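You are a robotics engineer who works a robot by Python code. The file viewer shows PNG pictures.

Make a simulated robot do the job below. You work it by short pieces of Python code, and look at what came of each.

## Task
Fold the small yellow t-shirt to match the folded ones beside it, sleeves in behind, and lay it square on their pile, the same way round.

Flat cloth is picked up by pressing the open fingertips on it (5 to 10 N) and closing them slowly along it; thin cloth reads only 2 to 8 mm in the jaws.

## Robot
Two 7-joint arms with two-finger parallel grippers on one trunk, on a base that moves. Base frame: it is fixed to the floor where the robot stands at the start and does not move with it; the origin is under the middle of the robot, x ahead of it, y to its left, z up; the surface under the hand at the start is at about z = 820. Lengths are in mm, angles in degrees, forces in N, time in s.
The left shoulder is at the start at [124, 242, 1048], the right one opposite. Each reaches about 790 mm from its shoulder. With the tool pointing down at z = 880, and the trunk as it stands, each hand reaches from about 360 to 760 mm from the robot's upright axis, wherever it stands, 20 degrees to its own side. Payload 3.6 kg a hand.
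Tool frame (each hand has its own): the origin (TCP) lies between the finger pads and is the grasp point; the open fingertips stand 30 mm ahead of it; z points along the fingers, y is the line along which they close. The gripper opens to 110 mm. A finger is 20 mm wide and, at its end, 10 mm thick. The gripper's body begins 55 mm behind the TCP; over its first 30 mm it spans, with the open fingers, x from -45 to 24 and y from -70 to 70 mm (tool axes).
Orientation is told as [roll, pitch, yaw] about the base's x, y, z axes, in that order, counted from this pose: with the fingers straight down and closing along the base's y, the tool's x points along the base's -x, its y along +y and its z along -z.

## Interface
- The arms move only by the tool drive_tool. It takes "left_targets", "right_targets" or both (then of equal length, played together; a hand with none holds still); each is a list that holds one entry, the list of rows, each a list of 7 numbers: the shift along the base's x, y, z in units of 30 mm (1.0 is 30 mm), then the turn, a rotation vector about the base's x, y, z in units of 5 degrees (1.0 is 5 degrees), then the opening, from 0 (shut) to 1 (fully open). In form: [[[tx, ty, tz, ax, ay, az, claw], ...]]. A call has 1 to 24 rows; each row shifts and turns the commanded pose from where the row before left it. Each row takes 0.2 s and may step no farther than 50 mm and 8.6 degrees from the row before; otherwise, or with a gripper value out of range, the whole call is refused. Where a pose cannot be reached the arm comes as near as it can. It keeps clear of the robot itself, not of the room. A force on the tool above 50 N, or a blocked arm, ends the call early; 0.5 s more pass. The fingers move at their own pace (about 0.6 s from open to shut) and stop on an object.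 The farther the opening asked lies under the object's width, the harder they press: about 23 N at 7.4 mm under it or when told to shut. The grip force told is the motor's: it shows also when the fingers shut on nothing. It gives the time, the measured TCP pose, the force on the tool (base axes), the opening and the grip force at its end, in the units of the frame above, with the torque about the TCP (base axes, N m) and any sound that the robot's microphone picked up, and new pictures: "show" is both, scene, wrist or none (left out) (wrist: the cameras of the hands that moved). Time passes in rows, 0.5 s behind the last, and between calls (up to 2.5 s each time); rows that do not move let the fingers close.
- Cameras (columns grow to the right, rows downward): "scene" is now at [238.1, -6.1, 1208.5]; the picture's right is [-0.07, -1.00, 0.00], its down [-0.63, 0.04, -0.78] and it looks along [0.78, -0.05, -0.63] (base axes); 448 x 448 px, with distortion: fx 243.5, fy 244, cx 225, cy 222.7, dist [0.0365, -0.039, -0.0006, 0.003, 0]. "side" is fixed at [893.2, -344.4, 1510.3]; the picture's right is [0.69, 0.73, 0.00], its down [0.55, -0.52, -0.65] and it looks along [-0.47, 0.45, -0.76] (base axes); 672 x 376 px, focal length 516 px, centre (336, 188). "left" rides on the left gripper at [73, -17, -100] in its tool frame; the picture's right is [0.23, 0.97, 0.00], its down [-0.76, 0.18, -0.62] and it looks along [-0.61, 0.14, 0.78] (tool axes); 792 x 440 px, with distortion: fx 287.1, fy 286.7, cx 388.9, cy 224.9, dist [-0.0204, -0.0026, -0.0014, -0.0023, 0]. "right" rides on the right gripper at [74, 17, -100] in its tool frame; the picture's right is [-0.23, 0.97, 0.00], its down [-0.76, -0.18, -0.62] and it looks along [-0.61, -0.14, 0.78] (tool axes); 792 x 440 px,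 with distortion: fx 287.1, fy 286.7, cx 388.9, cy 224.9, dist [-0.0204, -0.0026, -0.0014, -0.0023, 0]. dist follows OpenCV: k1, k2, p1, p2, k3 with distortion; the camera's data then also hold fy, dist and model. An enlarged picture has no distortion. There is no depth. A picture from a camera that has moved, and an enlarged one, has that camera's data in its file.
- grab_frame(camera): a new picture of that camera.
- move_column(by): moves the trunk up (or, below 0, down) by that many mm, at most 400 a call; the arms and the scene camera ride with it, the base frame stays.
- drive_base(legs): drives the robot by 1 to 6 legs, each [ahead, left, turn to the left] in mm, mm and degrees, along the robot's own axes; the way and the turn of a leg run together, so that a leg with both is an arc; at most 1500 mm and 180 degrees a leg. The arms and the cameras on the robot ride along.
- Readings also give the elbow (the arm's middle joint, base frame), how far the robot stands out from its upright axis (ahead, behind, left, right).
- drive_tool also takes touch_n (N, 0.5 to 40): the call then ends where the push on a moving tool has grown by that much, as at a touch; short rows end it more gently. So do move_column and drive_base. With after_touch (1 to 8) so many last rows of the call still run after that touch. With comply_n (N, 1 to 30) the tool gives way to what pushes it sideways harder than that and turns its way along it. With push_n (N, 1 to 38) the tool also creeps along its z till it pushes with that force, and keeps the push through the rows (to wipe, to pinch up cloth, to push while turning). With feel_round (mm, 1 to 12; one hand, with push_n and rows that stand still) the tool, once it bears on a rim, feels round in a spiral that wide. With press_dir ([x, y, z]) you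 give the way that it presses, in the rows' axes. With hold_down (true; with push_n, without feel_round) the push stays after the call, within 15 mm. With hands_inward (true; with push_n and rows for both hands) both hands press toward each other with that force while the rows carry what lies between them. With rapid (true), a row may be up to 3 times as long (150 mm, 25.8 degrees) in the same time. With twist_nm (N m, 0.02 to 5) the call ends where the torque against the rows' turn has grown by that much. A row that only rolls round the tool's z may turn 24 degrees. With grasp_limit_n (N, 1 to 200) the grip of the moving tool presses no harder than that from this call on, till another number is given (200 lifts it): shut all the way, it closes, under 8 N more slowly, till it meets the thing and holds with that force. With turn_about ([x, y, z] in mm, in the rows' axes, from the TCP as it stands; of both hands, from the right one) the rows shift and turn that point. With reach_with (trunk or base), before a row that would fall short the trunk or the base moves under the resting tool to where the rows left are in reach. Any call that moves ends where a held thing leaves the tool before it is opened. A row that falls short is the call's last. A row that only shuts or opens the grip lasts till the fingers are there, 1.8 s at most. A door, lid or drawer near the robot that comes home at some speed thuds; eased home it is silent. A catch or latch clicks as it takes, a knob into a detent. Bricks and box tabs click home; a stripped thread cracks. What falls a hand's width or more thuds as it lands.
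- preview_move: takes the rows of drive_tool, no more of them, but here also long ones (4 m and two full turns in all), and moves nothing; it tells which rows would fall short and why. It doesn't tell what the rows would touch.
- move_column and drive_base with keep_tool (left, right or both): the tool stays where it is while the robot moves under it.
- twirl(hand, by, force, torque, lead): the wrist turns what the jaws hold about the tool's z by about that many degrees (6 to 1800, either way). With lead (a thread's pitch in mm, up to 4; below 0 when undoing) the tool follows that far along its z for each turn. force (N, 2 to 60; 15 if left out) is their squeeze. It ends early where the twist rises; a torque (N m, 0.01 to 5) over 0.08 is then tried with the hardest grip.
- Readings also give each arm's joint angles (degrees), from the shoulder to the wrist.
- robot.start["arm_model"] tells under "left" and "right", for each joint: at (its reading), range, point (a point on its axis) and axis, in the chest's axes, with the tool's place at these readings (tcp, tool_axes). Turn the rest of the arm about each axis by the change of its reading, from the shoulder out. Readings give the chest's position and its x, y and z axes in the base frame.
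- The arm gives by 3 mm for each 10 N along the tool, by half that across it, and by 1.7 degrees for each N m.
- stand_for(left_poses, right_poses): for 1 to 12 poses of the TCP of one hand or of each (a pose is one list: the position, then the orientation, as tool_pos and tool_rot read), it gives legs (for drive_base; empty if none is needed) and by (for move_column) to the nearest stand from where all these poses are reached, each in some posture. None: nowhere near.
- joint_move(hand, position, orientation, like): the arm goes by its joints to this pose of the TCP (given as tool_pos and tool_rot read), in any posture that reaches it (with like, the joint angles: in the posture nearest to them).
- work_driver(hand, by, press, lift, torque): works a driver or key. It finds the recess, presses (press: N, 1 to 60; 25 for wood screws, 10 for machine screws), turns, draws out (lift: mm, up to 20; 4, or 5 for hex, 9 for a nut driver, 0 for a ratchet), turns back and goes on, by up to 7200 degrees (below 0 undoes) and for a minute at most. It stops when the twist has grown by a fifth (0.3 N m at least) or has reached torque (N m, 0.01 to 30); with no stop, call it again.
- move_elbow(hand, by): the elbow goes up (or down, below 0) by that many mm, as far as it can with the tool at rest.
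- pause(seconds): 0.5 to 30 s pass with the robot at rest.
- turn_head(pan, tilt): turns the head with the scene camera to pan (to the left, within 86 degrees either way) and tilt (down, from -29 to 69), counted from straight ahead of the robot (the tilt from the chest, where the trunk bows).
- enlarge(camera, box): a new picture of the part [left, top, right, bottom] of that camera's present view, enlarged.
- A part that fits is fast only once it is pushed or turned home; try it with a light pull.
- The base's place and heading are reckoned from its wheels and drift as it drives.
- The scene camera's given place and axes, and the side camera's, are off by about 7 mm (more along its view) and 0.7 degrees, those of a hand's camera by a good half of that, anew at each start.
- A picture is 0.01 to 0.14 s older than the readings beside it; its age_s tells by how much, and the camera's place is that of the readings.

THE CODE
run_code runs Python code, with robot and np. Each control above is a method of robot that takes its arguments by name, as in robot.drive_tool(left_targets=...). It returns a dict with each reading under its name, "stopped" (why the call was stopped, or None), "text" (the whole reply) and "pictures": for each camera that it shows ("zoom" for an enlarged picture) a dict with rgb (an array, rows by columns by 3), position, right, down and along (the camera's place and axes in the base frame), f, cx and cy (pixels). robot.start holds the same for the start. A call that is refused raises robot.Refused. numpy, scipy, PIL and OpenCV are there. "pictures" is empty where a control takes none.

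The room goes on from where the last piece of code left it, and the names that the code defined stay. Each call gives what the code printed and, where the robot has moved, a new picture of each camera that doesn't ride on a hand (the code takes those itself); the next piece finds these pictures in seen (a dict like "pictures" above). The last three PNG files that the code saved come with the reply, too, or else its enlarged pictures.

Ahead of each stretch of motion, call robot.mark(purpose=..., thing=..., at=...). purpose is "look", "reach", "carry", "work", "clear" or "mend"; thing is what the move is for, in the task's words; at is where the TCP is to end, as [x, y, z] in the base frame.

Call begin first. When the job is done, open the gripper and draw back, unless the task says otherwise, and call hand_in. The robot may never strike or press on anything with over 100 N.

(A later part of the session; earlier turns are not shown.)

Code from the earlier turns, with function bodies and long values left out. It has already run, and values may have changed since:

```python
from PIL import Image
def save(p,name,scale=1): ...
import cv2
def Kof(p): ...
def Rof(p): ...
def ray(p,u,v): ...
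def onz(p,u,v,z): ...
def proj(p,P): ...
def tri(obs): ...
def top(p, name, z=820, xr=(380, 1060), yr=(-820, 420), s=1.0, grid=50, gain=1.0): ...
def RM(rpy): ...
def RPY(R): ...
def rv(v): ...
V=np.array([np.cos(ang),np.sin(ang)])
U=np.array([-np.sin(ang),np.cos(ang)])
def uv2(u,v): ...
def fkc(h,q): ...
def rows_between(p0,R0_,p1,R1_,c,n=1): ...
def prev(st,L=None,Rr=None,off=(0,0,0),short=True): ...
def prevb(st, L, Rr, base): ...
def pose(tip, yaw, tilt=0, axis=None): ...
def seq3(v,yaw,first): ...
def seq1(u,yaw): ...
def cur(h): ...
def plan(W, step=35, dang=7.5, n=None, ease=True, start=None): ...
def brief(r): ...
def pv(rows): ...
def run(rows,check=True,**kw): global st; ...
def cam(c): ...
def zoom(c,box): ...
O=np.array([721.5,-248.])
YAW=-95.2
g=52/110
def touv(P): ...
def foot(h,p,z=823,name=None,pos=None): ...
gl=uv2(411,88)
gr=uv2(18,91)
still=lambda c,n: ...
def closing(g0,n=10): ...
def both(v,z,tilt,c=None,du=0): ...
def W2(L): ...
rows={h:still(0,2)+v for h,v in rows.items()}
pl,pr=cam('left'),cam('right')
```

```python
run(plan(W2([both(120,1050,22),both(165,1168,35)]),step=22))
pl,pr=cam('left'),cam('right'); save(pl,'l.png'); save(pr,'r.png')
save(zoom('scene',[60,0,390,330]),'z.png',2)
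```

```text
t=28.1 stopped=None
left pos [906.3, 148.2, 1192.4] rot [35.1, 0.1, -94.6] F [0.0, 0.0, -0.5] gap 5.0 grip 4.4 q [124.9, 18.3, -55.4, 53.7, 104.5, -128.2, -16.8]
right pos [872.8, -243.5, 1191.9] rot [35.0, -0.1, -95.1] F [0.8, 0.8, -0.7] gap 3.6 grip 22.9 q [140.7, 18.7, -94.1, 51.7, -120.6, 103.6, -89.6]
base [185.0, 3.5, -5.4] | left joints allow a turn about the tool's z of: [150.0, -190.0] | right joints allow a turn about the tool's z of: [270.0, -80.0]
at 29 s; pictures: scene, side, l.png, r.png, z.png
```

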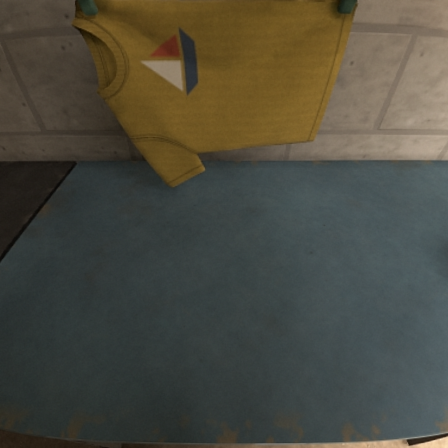

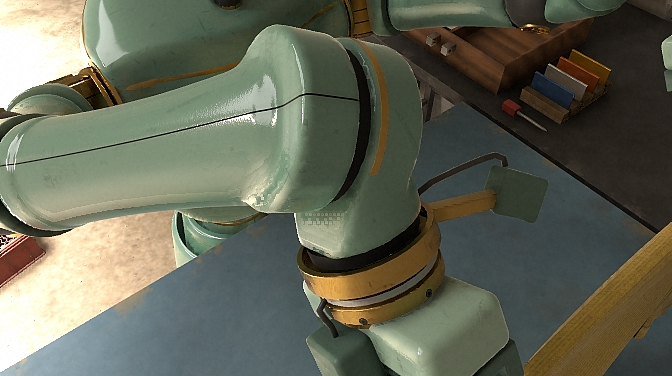

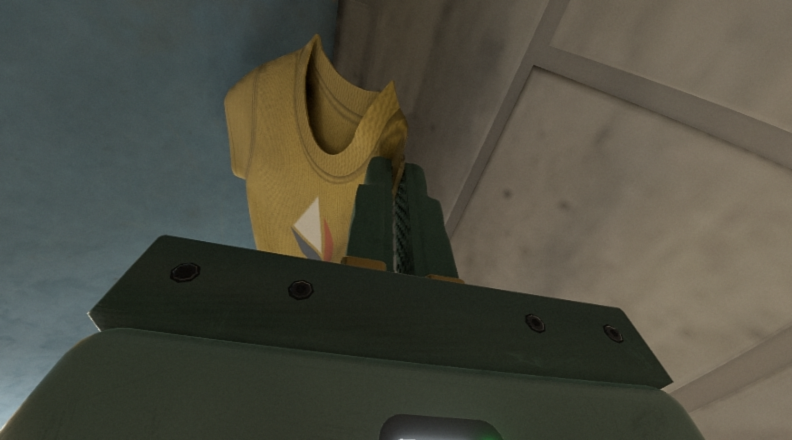

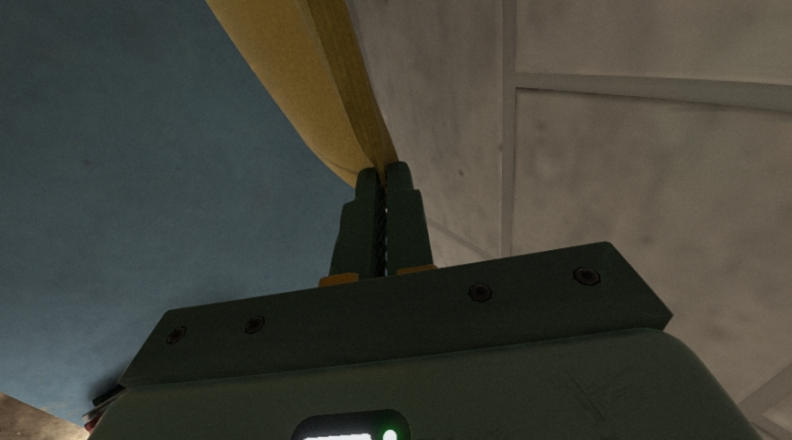

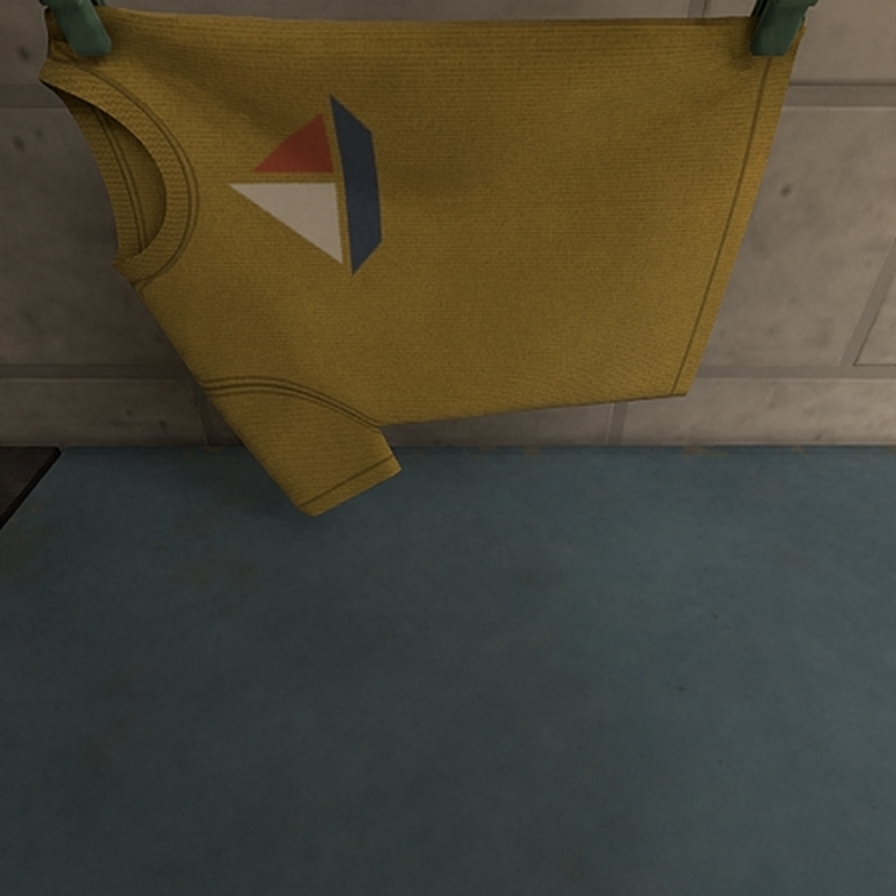

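```python
S=seen['scene']
for n,a,b in [('cufft',(172,187),(226,97)),('cuffl',(204,170),(233,175)),('neck',(99,94),(317,35))]:
    X,e=tri([(S,*a),(pl,*b)]); print(n,X,touv(X),e)
save(zoom('left',[190,10,450,270]),'z.png')
```

```text
cufft [906.8  71.5 835.5] [335.  155.6] [array([-1.6,  1.1]), array([2.5, 3.4])]
cuffl [888.  -10.5 891.1] [251.6 144.3] [array([-1.4,  1.3]), array([2.1, 2.8])]
neck [ 943.1  183.4 1037.7] [449.7 181.6] [array([-2.1,  1.3]), array([3.4, 7. ])]
at 30 s; pictures: z.png
```

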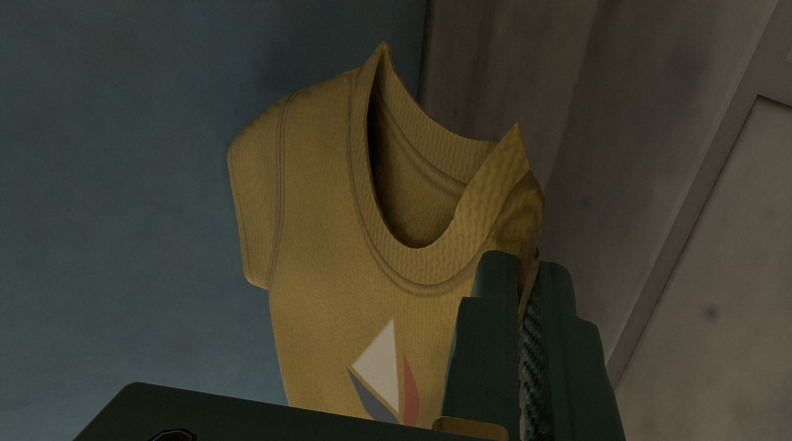

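```python
def E(h,L=325,mu=0.5):
    if h>=L: return 0
    if h<=0: return L
    s=h
    for _ in range(200):
        a=max(mu*(L-s),1e-3); s=0.5*s+0.5*min(np.sqrt(h*h+2*a*h),L)
    return L-s+a*np.arcsinh(s/a)
print([(h,round(E(h))) for h in (315,300,270,240,200,160,120,80,40,15)])
for ve,te in [(-190,0),(-175,0),(-175,10),(-160,10),(-160,20),(-145,25),(-130,30)]:
    L=[both(110,1140,32),both(30,1075,28),both(ve+110,985,te+8),both(ve+35,895,te+3),both(ve,834,te)]
    print(ve,te,pv(plan(W2(L),step=25))[:400])
```

```text
[(315, 24), (300, 53), (270, 101), (240, 142), (200, 190), (160, 231), (120, 265), (80, 293), (40, 314), (15, 323)]
-190 0 every row is in reach
-175 0 every row is in reach
-175 10 left hand would fall short: row 19, 20 (row 19: joint 4 at its end (1 is at the shoulder); short by 14.0 mm and 0.0 degrees; the last pose is in reach with the trunk moved by 50.0 mm; with reach_with the robot looks for a place from which the rows are in reach)
right hand would fall short: row 20 (row 20: joint 4 at its end (1 is at the shoulder); short by 17.0 mm and 1.0 degrees; the last pose is
-160 10 left hand would fall short: row 21 (row 21: joint 4 at its end (1 is at the shoulder); short by 9.0 mm and 0.0 degrees; the last pose is in reach with the trunk moved by 50.0 mm; with reach_with the robot looks for a place from which the rows are in reach)
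-160 20 left hand would fall short: row 17, 18, 19, 20, 21 (row 17: joint 4 at its end (1 is at the shoulder); short by 10.0 mm and 0.0 degrees; the last pose is in reach with the trunk moved by 100.0 mm; with reach_with the robot looks for a place from which the rows are in reach)
right hand would fall short: row 18, 19, 20, 21 (row 18: joint 4 at its end (1 is at the shoulder); short by 20.0 mm and 1.0 
-145 25 left hand would fall short: row 17, 18, 19, 20, 21 (row 17: joint 4 at its end (1 is at the shoulder); short by 18.0 mm and 1.0 degrees; the last pose is in reach with the trunk moved by 100.0 mm; with reach_with the robot looks for a place from which the rows are in reach)
right hand would fall short: row 17, 18, 19, 20, 21 (row 17: joint 4 at its end (1 is at the shoulder); short by 5.0 mm and 0
-130 30 left hand would fall short: row 17, 18, 19, 20, 21 (row 17: joint 4 at its end (1 is at the shoulder); short by 24.0 mm and 1.0 degrees; the last pose is in reach with the trunk moved by 100.0 mm; with reach_with the robot looks for a place from which the rows are in reach)
right hand would fall short: row 17, 18, 19, 20, 21 (row 17: joint 4 at its end (1 is at the shoulder); short by 11.0 mm and
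at 30 s; pictures: scene, side
```

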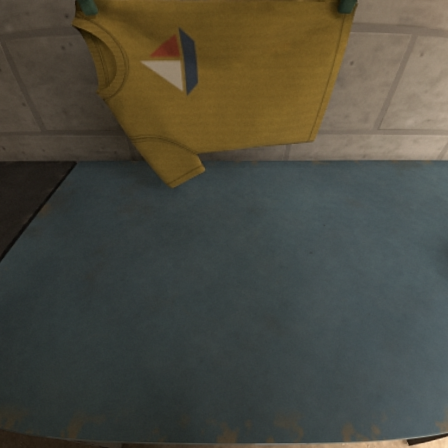

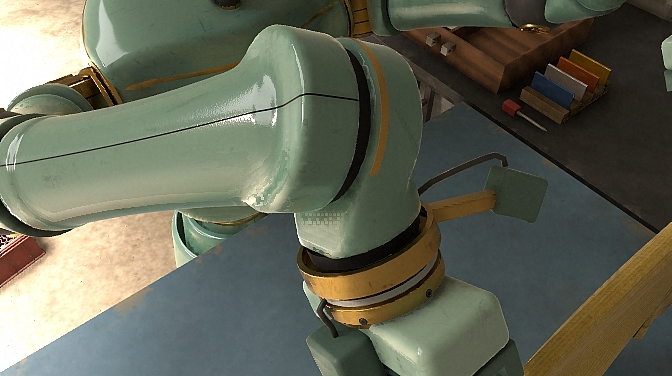

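```python
robot.mark(purpose='work',thing='yellow t-shirt',at=[*map(float,uv2(411,-190)),865.])
run(plan(W2([both(120,1150,33),both(55,1105,30),both(-10,1050,22),both(-70,990,14)]),step=20))
pl,pr=cam('left'),cam('right'); save(pl,'l.png'); save(pr,'r.png')
```

```text
t=33.4 stopped=None
left pos [681.2, 167.9, 1019.7] rot [14.0, -0.1, -95.2] F [-0.1, -0.6, -0.1] gap 5.0 grip 3.5 q [120.7, 50.5, -74.5, 120.3, 144.5, -129.7, 27.4]
right pos [648.7, -223.7, 1018.1] rot [14.2, 0.0, -95.2] F [0.6, 0.8, -0.2] gap 3.6 grip 23.0 q [133.4, 46.6, -90.2, 119.1, -116.3, 114.5, -55.0]
base [185.0, 3.5, -5.4] | left joints allow a turn about the tool's z of: [220.0, -180.0] | right joints allow a turn about the tool's z of: [260.0, -120.0]
at 34 s; pictures: scene, side, l.png, r.png
```

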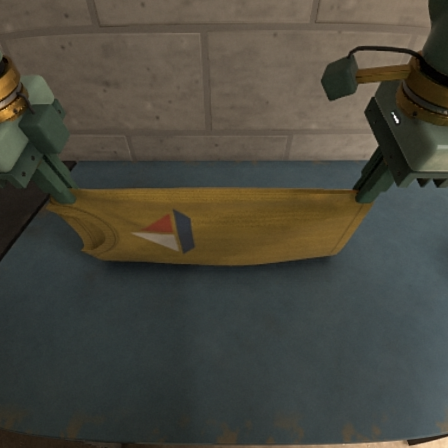

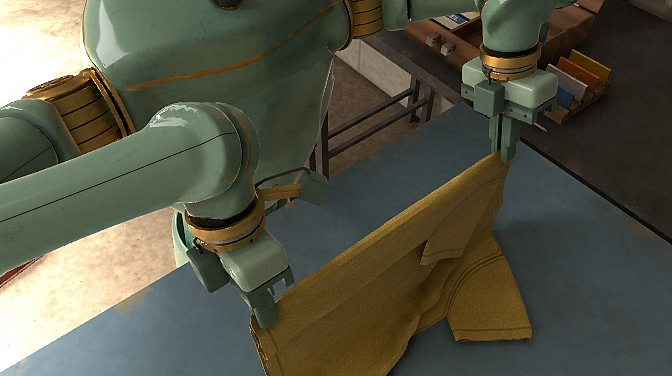

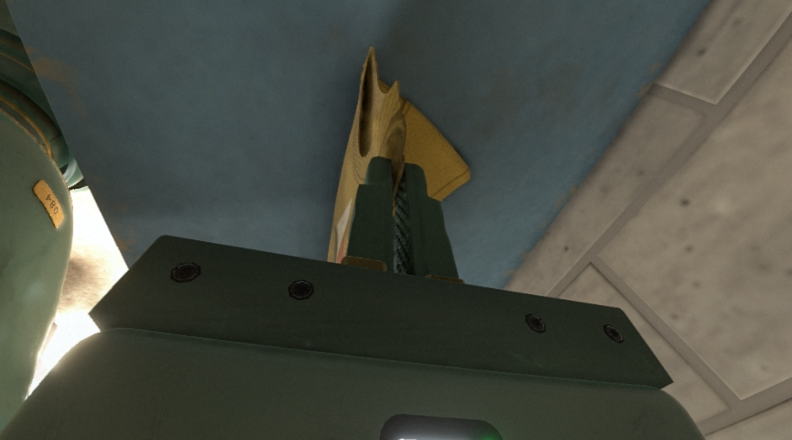

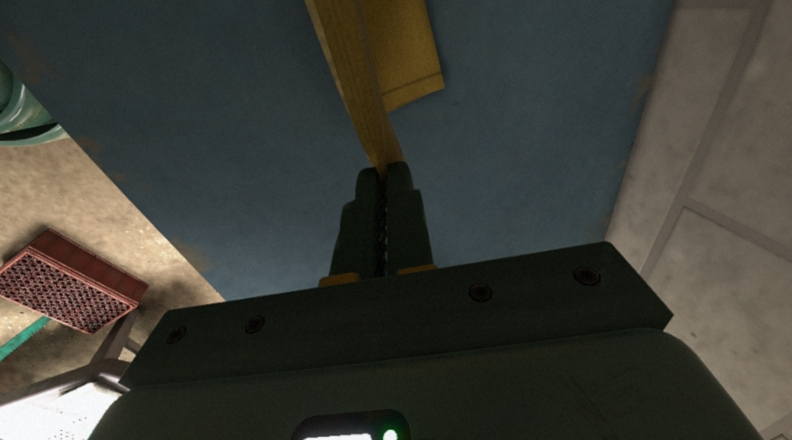

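```python
D=seen['side']; S=seen['scene']
for n,p,uv in [('cufft',D,(532,337)),('cuffl',D,(456,341)),('cufft',pl,(470,178)),('hem',pr,(443,89)),('touch',S,(230,265)),('touchR',S,(335,255))]:
    print(n,touv(onz(p,*uv,823)))
save(zoom('side',[230,130,590,376]),'z.png',1.5)
```

```text
cufft [329.2 104. ]
cuffl [240.9  42.1]
cufft [326.1 103.6]
hem [ 7.3 30.6]
touch [191.2 -62.6]
touchR [ -9.5 -38.7]
at 34 s; pictures: z.png
```

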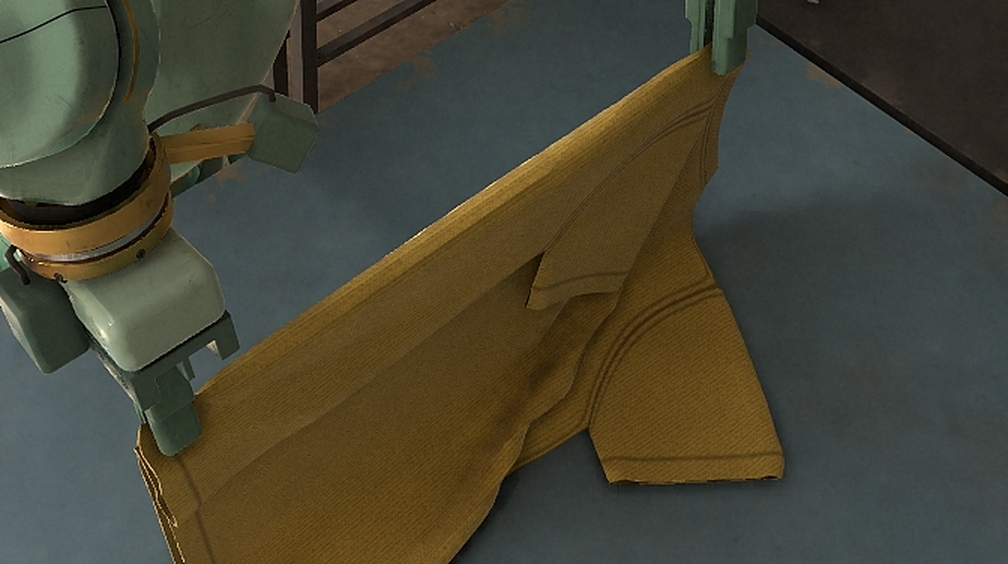

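```python
robot.mark(purpose='work',thing='yellow t-shirt',at=[*map(float,uv2(411,-242)),865.])
st=robot.drive_base(legs=[[-75,0,0]],keep_tool='both'); brief(st)
for te in (10,6,3,0):
    rows=plan(W2([both(-135,945,12),both(-195,885,(12+te)/2),both(-242,836,te)]),step=18)
    t=pv(rows); print(te,t[:200])
    if 'every row' in t: break
run(rows)
pl,pr=cam('left'),cam('right'); save(pl,'l.png'); save(pr,'r.png')
save(zoom('side',[150,100,560,376]),'z.png',1.5)
```

```text
t=36.2 stopped=None
left pos [681.8, 168.2, 1018.7] rot [13.9, 0.0, -95.2] F [-0.1, -0.2, -0.3] gap 5.0 grip 3.8 q [115.4, 43.3, -71.9, 103.4, 138.0, -132.5, 17.9]
right pos [650.0, -223.4, 1018.1] rot [14.0, -0.2, -95.3] F [0.4, 1.0, -0.1] gap 3.6 grip 22.6 q [131.6, 40.2, -93.8, 101.9, -117.9, 111.6, -64.7]
base [108.8, 11.0, -5.1] | 
10 left hand would fall short: row 14, 15 (row 14: joint 4 at its end (1 is at the shoulder); short by 9.0 mm and 0.0 degrees; the last pose is in reach with the trunk moved by 50.0 mm; with reach_with t
6 every row is in reach
t=39.9 stopped=None
left pos [513.9, 183.3, 866.6] rot [6.2, -0.2, -95.2] F [0.0, -0.9, 0.2] gap 5.0 grip 3.5 q [97.2, 58.5, -77.2, 143.3, 124.1, -118.1, 33.3]
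right pos [481.3, -207.6, 864.9] rot [6.1, 0.3, -95.3] F [0.7, 1.0, 0.0] gap 3.6 grip 22.8 q [114.0, 52.0, -95.8, 141.6, -126.3, 104.2, -32.9]
base [108.9, 11.0, -5.1] | left joints allow a turn about the tool's z of: [230.0, -150.0] | right joints allow a turn about the tool's z of: [230.0, -150.0]
at 40 s; pictures: scene, side, l.png, r.png, z.png
```

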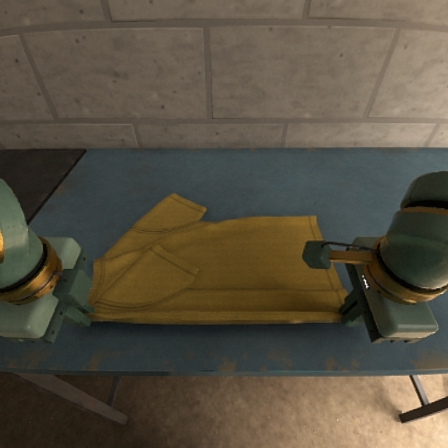

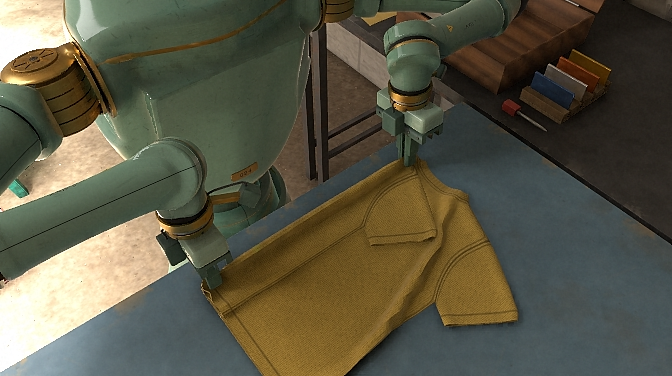

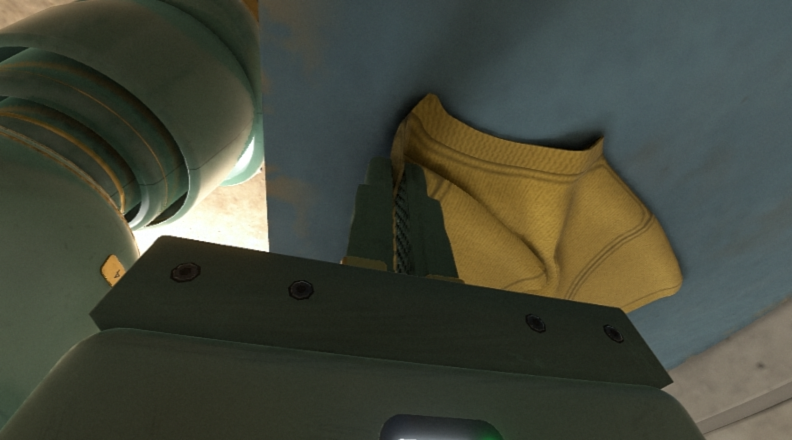

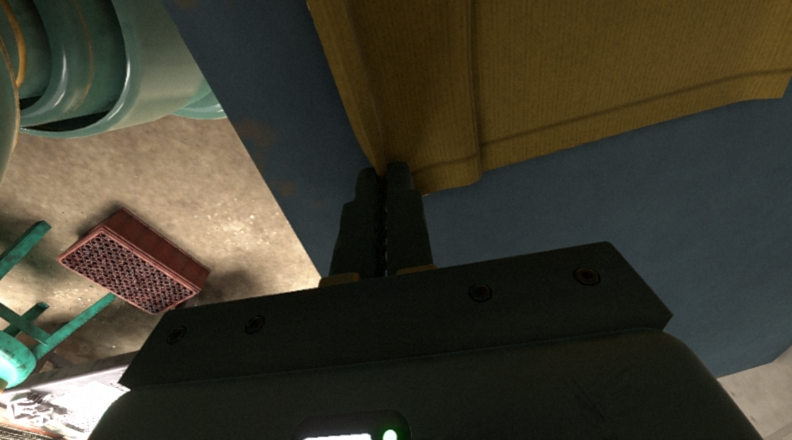

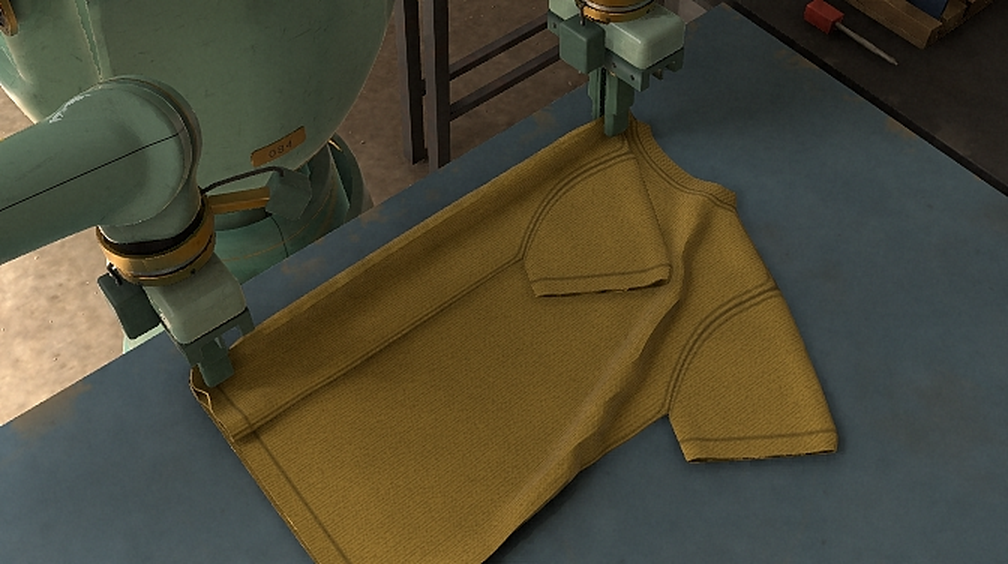

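```python
def topuv(p,name,z=823,ur=(-60,500),vr=(-310,160),s=2.0,gain=1.3,grid=20,O_=None):
    us=np.arange(ur[1],ur[0],-1/s); vs=np.arange(vr[1],vr[0],-1/s)
    Uu,Vv=np.meshgrid(us,vs); P=O+Uu.ravel()[:,None]*U+Vv.ravel()[:,None]*V
    uv=proj(p,np.c_[P,np.full(len(P),z)]).astype(np.float32)
    im=cv2.remap(p['rgb'],uv[:,0].reshape(Uu.shape),uv[:,1].reshape(Uu.shape),cv2.INTER_CUBIC)
    im=np.clip(im.astype(float)*gain,0,255).astype(np.uint8); ov=im.copy()
    gv=range(int(np.ceil(vr[0]/grid))*grid,vr[1],grid); gu=range(int(np.ceil(ur[0]/grid))*grid,ur[1],grid)
    for v in gv: r_=int(round((vr[1]-v)*s)); cv2.line(ov,(0,r_),(im.shape[1],r_),(255,255,255),1)
    for u in gu: c_=int(round((ur[1]-u)*s)); cv2.line(ov,(c_,0),(c_,im.shape[0]),(255,255,255),1)
    im=cv2.addWeighted(im,.87,ov,.13,0)
    for v in gv: cv2.putText(im,str(v),(2,int((vr[1]-v)*s)-2),0,.38,(255,255,255),1,cv2.LINE_AA)
    for u in gu: cv2.putText(im,str(u),(int((ur[1]-u)*s)+1,11),0,.36,(255,255,255),1,cv2.LINE_AA)
    if name: Image.fromarray(im).save(name)
    return im
zs=zoom('scene',[75,170,365,345]); save(zs,'z.png',2); topuv(zs,'t0.png',gain=1.5)
topuv(zoom('side',[180,130,560,376]),'t1.png',gain=1.5);
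```

```text
at 40 s; pictures: z.png, t0.png, t1.png
```

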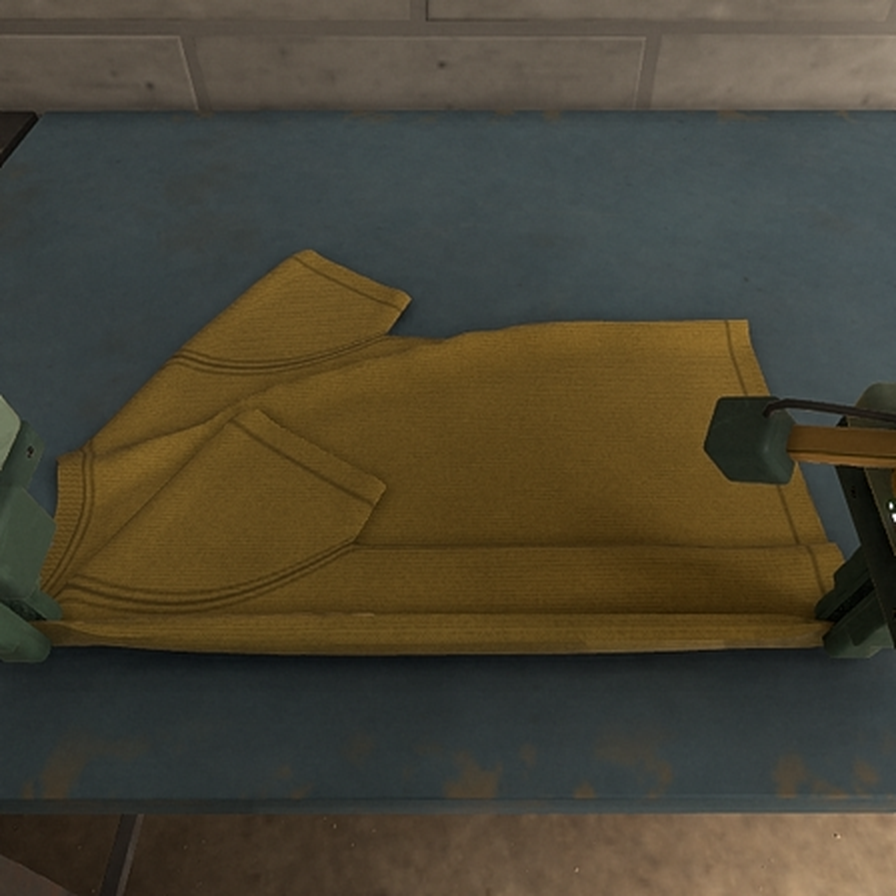

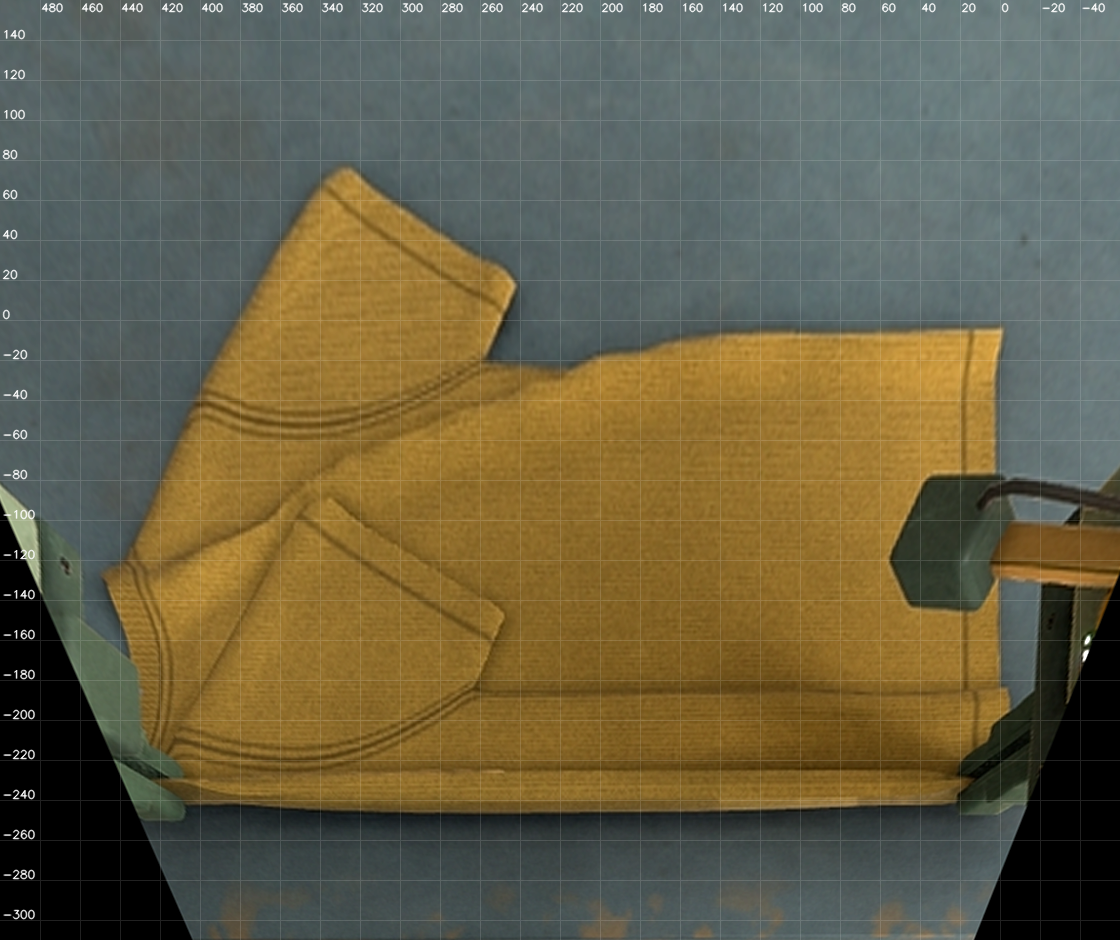

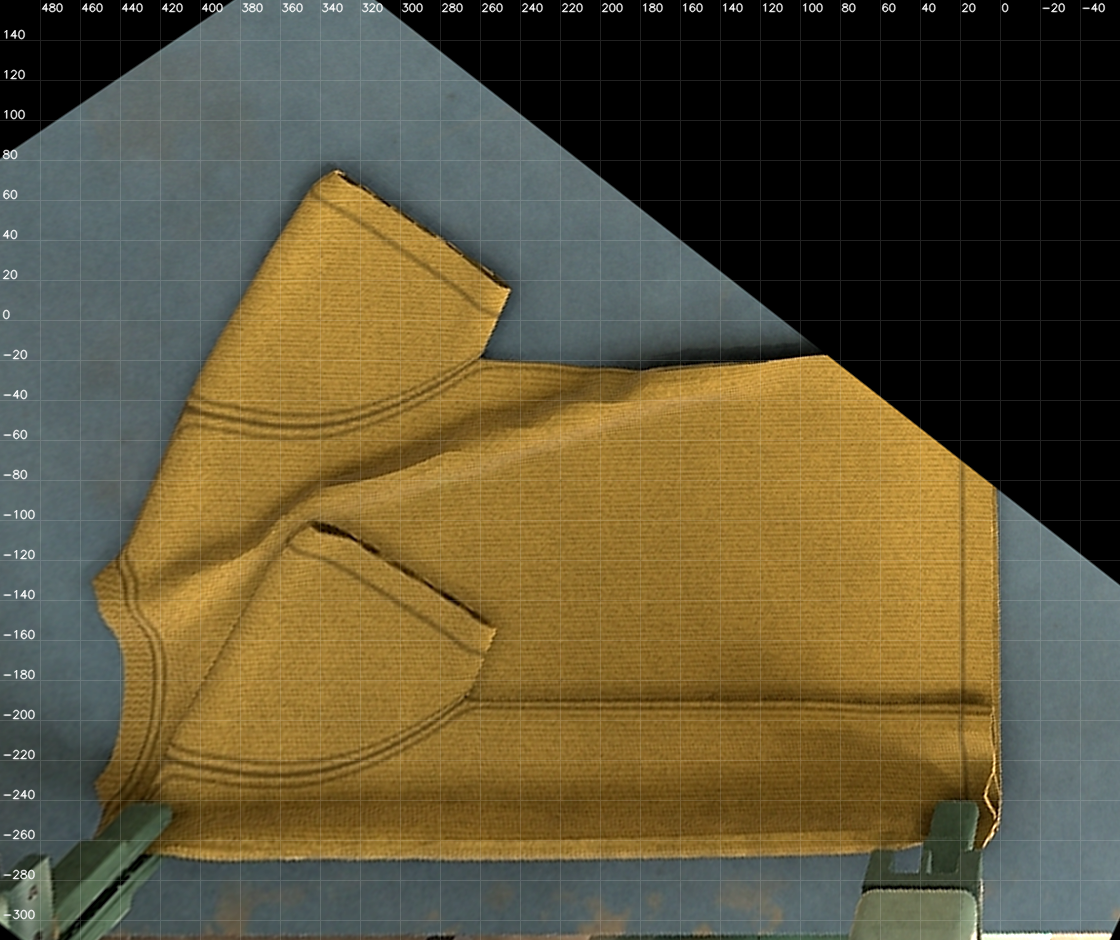

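```python
robot.mark(purpose='clear',thing='yellow t-shirt',at=[*map(float,uv2(411,-240)),920.])
g2=40/110
a=both(-244,839,6,26/110); b=both(-244,862,5,34/110); c=both(-225,895,3,g2)
rows=plan(W2([a]),n=3,ease=False)
r2=plan(W2([b,c]),step=16,ease=False,start={'left':a[0][:2],'right':a[1][:2]})
for h in rows:
    for k,x in enumerate(r2[h]): x[6]=min(g2,(30+4*k)/110)
    rows[h]+=r2[h]
run(rows)
robot.mark(purpose='reach',thing='far sleeve and hem corner of the yellow t-shirt',at=[*map(float,uv2(324,42)),851.])
run(plan({'left':[(*pose([*uv2(360,-70),905],YAW),g2),(*pose([*uv2(324,42),856],YAW),g2)],'right':[(*pose([*uv2(18,-120),895],YAW),g2),(*pose([*uv2(18,-30),856],YAW),g2)]}))
pl,pr=cam('left'),cam('right'); foot('left',pl,name='l.png'); foot('right',pr,name='r.png')
zs=zoom('scene',[65,170,375,360]); topuv(zs,'t0.png',gain=1.5);
```

```text
t=42.4 stopped=None
left pos [533.2, 182.3, 924.0] rot [2.6, 0.0, -95.2] F [-0.1, -0.1, 0.3] gap 40.9 grip 0.0 q [109.0, 56.1, -76.9, 135.1, 141.4, -123.0, 32.2]
right pos [500.9, -210.4, 924.4] rot [2.9, -0.1, -95.2] F [0.3, 0.5, -0.4] gap 40.6 grip 0.1 q [121.5, 50.6, -90.9, 133.6, -115.0, 110.8, -42.8]
base [108.9, 11.0, -5.1] | left joints allow a turn about the tool's z of: [230.0, -180.0] | right joints allow a turn about the tool's z of: [250.0, -130.0]
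t=45.2 stopped=None
left pos [792.7, 70.8, 885.5] rot [0.3, 0.5, -95.2] F [0.3, 0.1, 0.4] gap 40.9 grip 0.2 q [101.8, 11.6, -71.0, 52.5, 118.7, -126.0, -7.0]
right pos [692.5, -226.9, 885.1] rot [0.2, -0.1, -95.2] F [0.1, 0.4, 0.2] gap 40.6 grip 0.0 q [116.1, 32.9, -98.8, 84.9, -115.4, 105.1, -72.0]
base [108.9, 11.0, -5.1] | left joints allow a turn about the tool's z of: [170.0, -190.0] | right joints allow a turn about the tool's z of: [270.0, -100.0]
at 45 s; pictures: scene, side, l.png, r.png, t0.png
```

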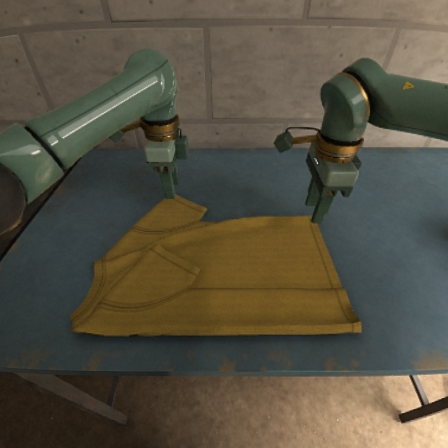

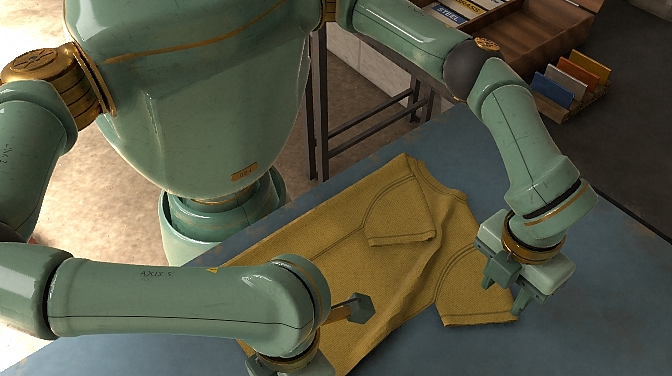

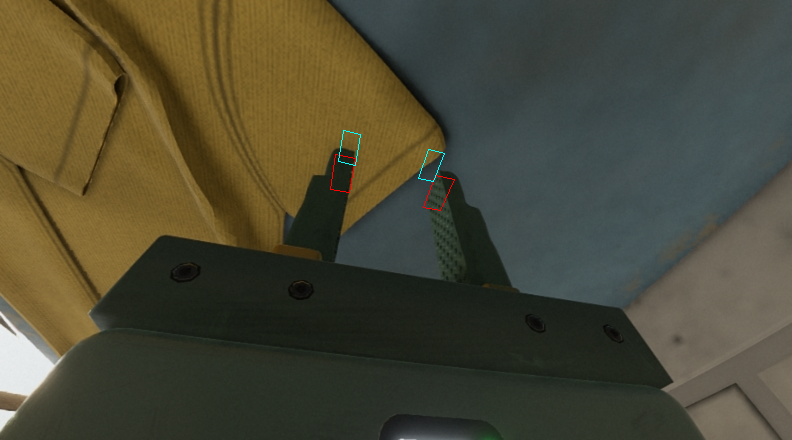

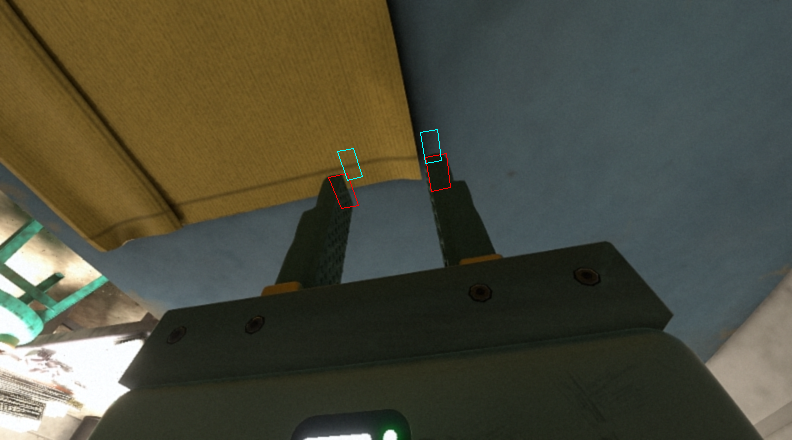

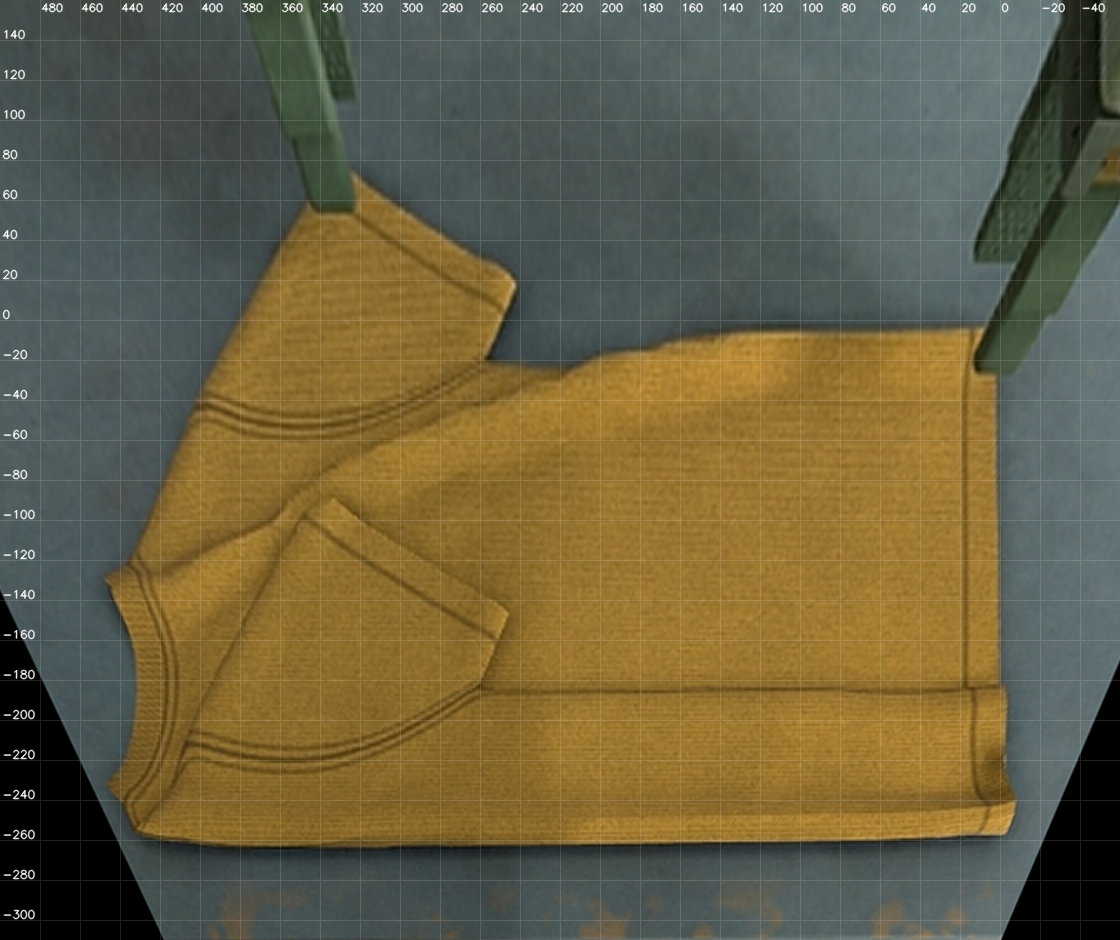

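```python
save(zoom('left',[0,0,460,300]),'z0.png',1.5)
save(zoom('right',[0,0,480,270]),'z1.png',1.5)
save(zoom('side',[300,140,540,376]),'z2.png',1.8)
X,e=tri([(pr,420,179),(zs,748/2*0+0,0)]) if False else (None,None)
for n,p,uv in [('hemf',pr,(420,179)),('flap',pr,(186,226)),('fold',pr,(105,251)),('cufft',pl,(445,140)),('armpit',pl,(288,214))]:
    print(n,touv(onz(p,*uv,823)),touv(onz(p,*uv,830)))
```

```text
hemf [ -2.  -15.1] [  2.  -15.1]
flap [  -1.5 -188.2] [   2.5 -180.7]
fold [  -8.9 -269.6] [  -4.6 -258.6]
cufft [341.9  70.8] [344.2  68.7]
armpit [266.5 -17.6] [272.1 -15.9]
at 45 s; pictures: z0.png, z1.png, z2.png
```

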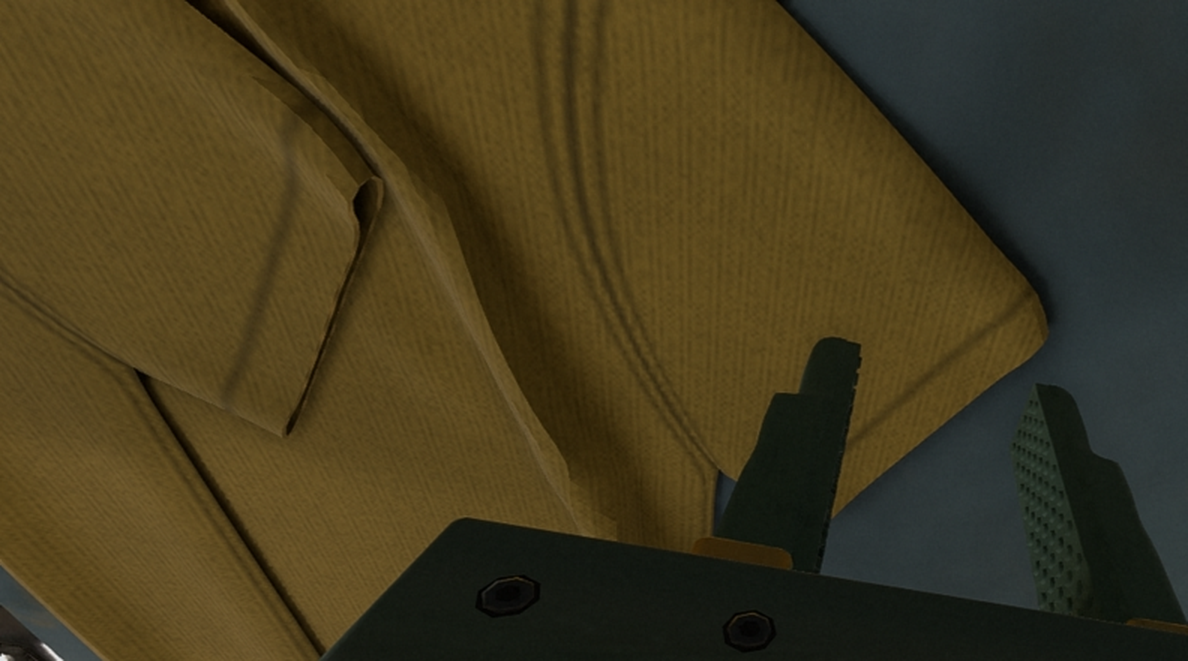

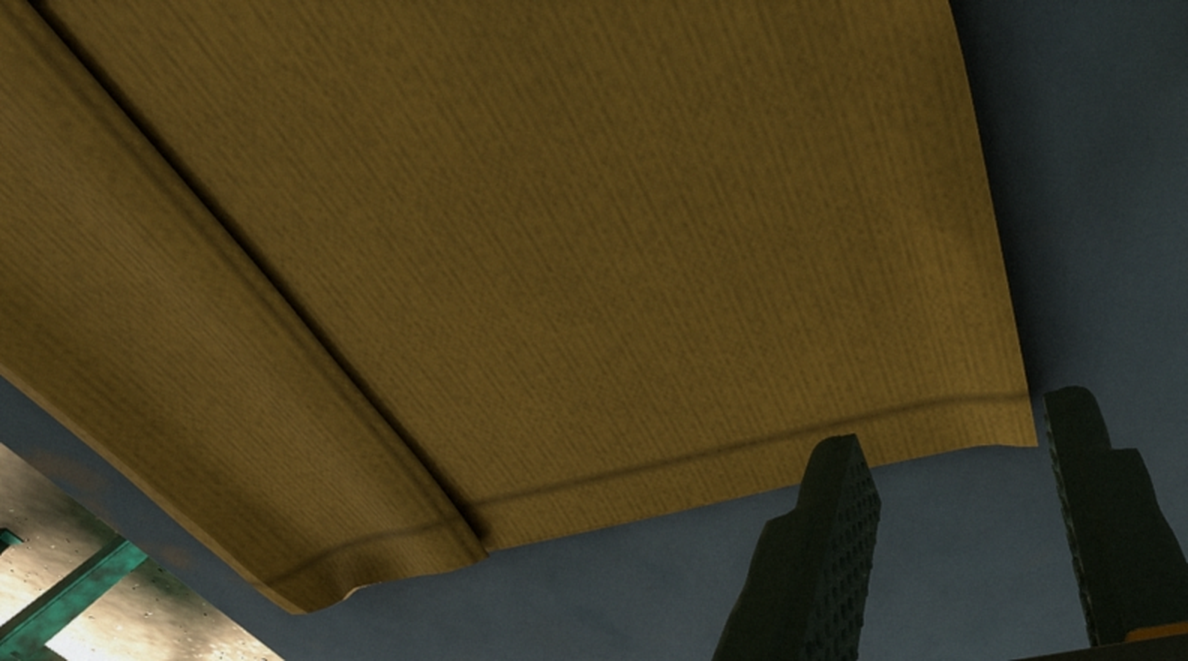

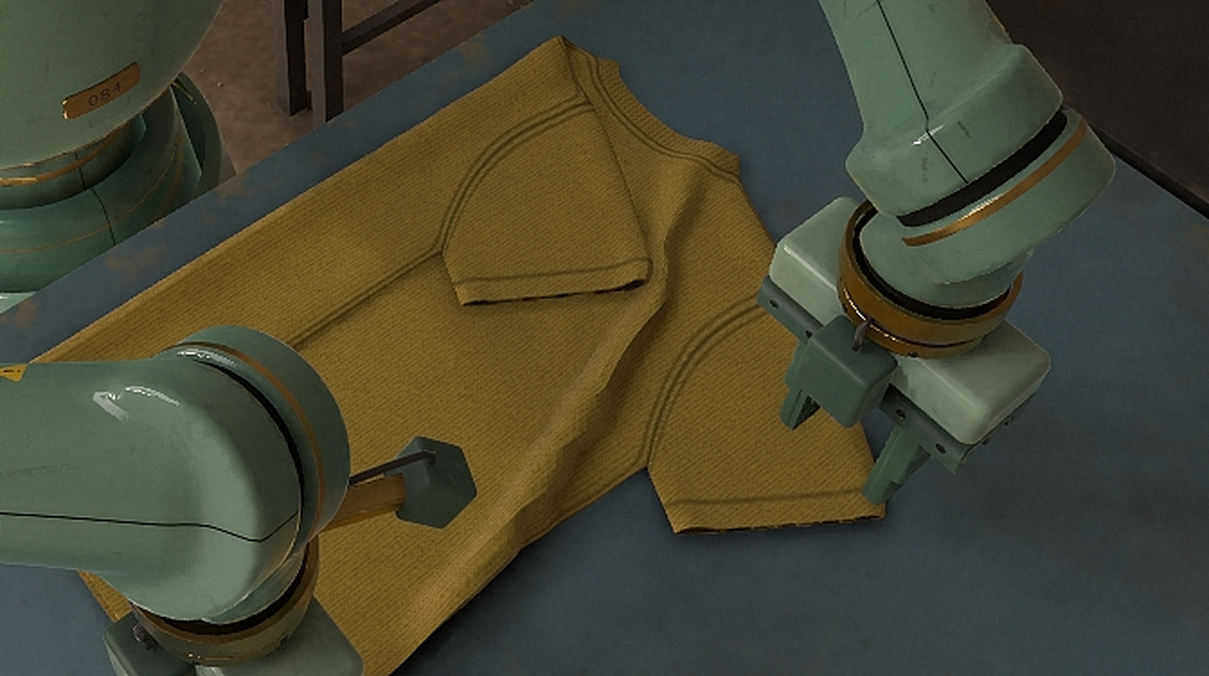

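```python
gl=uv2(333,36); gr=uv2(20,-23)
robot.mark(purpose='reach',thing='far sleeve and hem corner of the yellow t-shirt',at=[*map(float,gl),851.])
run(plan({'left':[(*pose([*gl,840],YAW),g2),(*pose([*gl,826],YAW),g2)],'right':[(*pose([*gr,839],YAW),g2),(*pose([*gr,825],YAW),g2)]},step=11,ease=False))
run({'left':still(g2,4),'right':still(g2,4)},check=False,push_n=7)
pl,pr=cam('left'),cam('right'); save(pl,'l.png'); save(pr,'r.png')
```

```text
t=46.3 stopped=None
left pos [787.2, 79.9, 856.3] rot [-0.1, -0.4, -95.2] F [-0.2, 0.0, 0.3] gap 40.9 grip 0.1 q [98.1, 14.4, -70.6, 56.6, 116.1, -123.0, -8.1]
right pos [700.6, -226.0, 855.4] rot [-0.3, -0.1, -95.2] F [0.3, 0.5, -0.1] gap 40.6 grip 0.1 q [112.7, 31.5, -99.3, 81.9, -115.9, 102.2, -71.9]
base [108.9, 11.0, -5.1] | left joints allow a turn about the tool's z of: [170.0, -190.0] | right joints allow a turn about the tool's z of: [260.0, -100.0]
t=47.6 stopped=None
left pos [787.0, 80.2, 850.6] rot [0.0, -0.3, -95.2] F [0.6, 0.3, 7.1] gap 39.9 grip 0.8 q [97.3, 14.3, -70.5, 56.4, 115.0, -122.1, -8.8]
right pos [700.9, -226.1, 848.9] rot [-0.4, -0.1, -95.3] F [0.4, -0.2, 7.7] gap 40.6 grip 0.0 q [111.9, 31.3, -99.4, 81.5, -116.0, 101.5, -71.8]
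base [108.9, 11.0, -5.1] | left joints allow a turn about the tool's z of: [170.0, -190.0] | right joints allow a turn about the tool's z of: [260.0, -100.0]
at 48 s; pictures: scene, side, l.png, r.png
```

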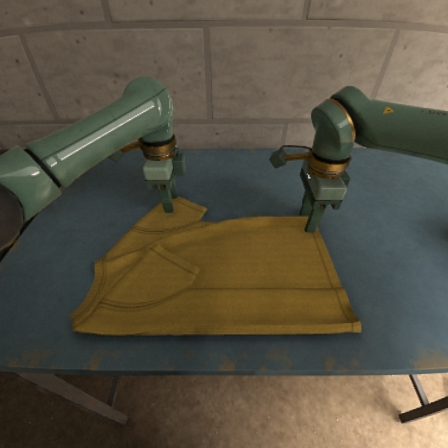

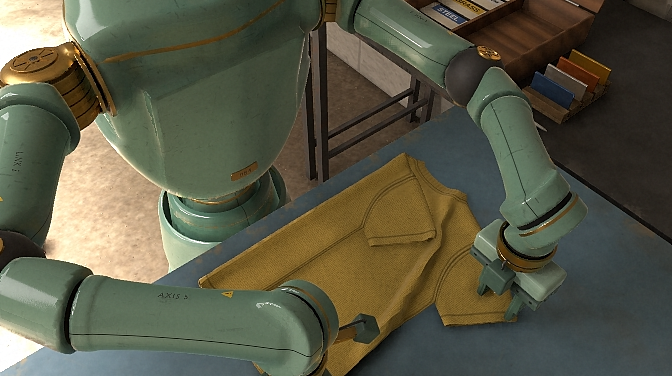

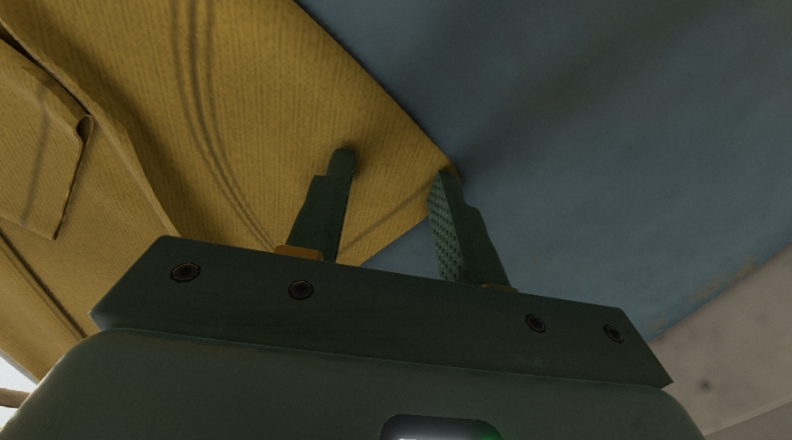

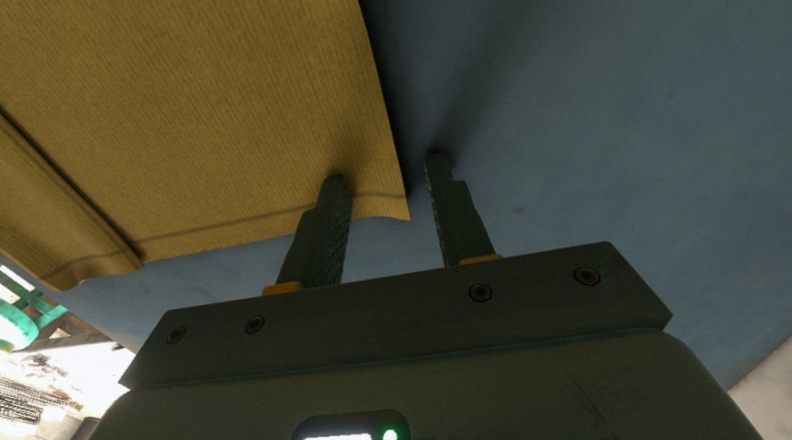

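```python
robot.mark(purpose='work',thing='far sleeve and hem corner of the yellow t-shirt',at=[*map(float,gl),851.])
run({'left':closing(g2,8),'right':closing(g2,8)},check=False,push_n=7)
pl,pr=cam('left'),cam('right'); save(zoom('left',[230,50,560,280]),'l.png'); save(zoom('right',[230,50,560,280]),'r.png')
zs=zoom('scene',[65,170,375,360]); topuv(zs,'t0.png',gain=1.5);
```

```text
t=51.4 stopped=None
left pos [787.0, 80.1, 850.7] rot [0.2, -0.7, -95.3] F [-0.5, -0.8, 6.6] gap 3.3 grip 22.7 q [97.2, 14.5, -70.3, 56.7, 114.8, -121.8, -9.0]
right pos [699.9, -225.9, 849.2] rot [-0.1, 0.2, -95.3] F [-0.5, 0.4, 6.7] gap 3.0 grip 23.4 q [111.8, 31.7, -99.2, 82.1, -116.1, 101.1, -71.3]
base [108.9, 11.0, -5.1] | left joints allow a turn about the tool's z of: [170.0, -190.0] | right joints allow a turn about the tool's z of: [260.0, -100.0]
at 51 s; pictures: scene, side, l.png, r.png, t0.png
```

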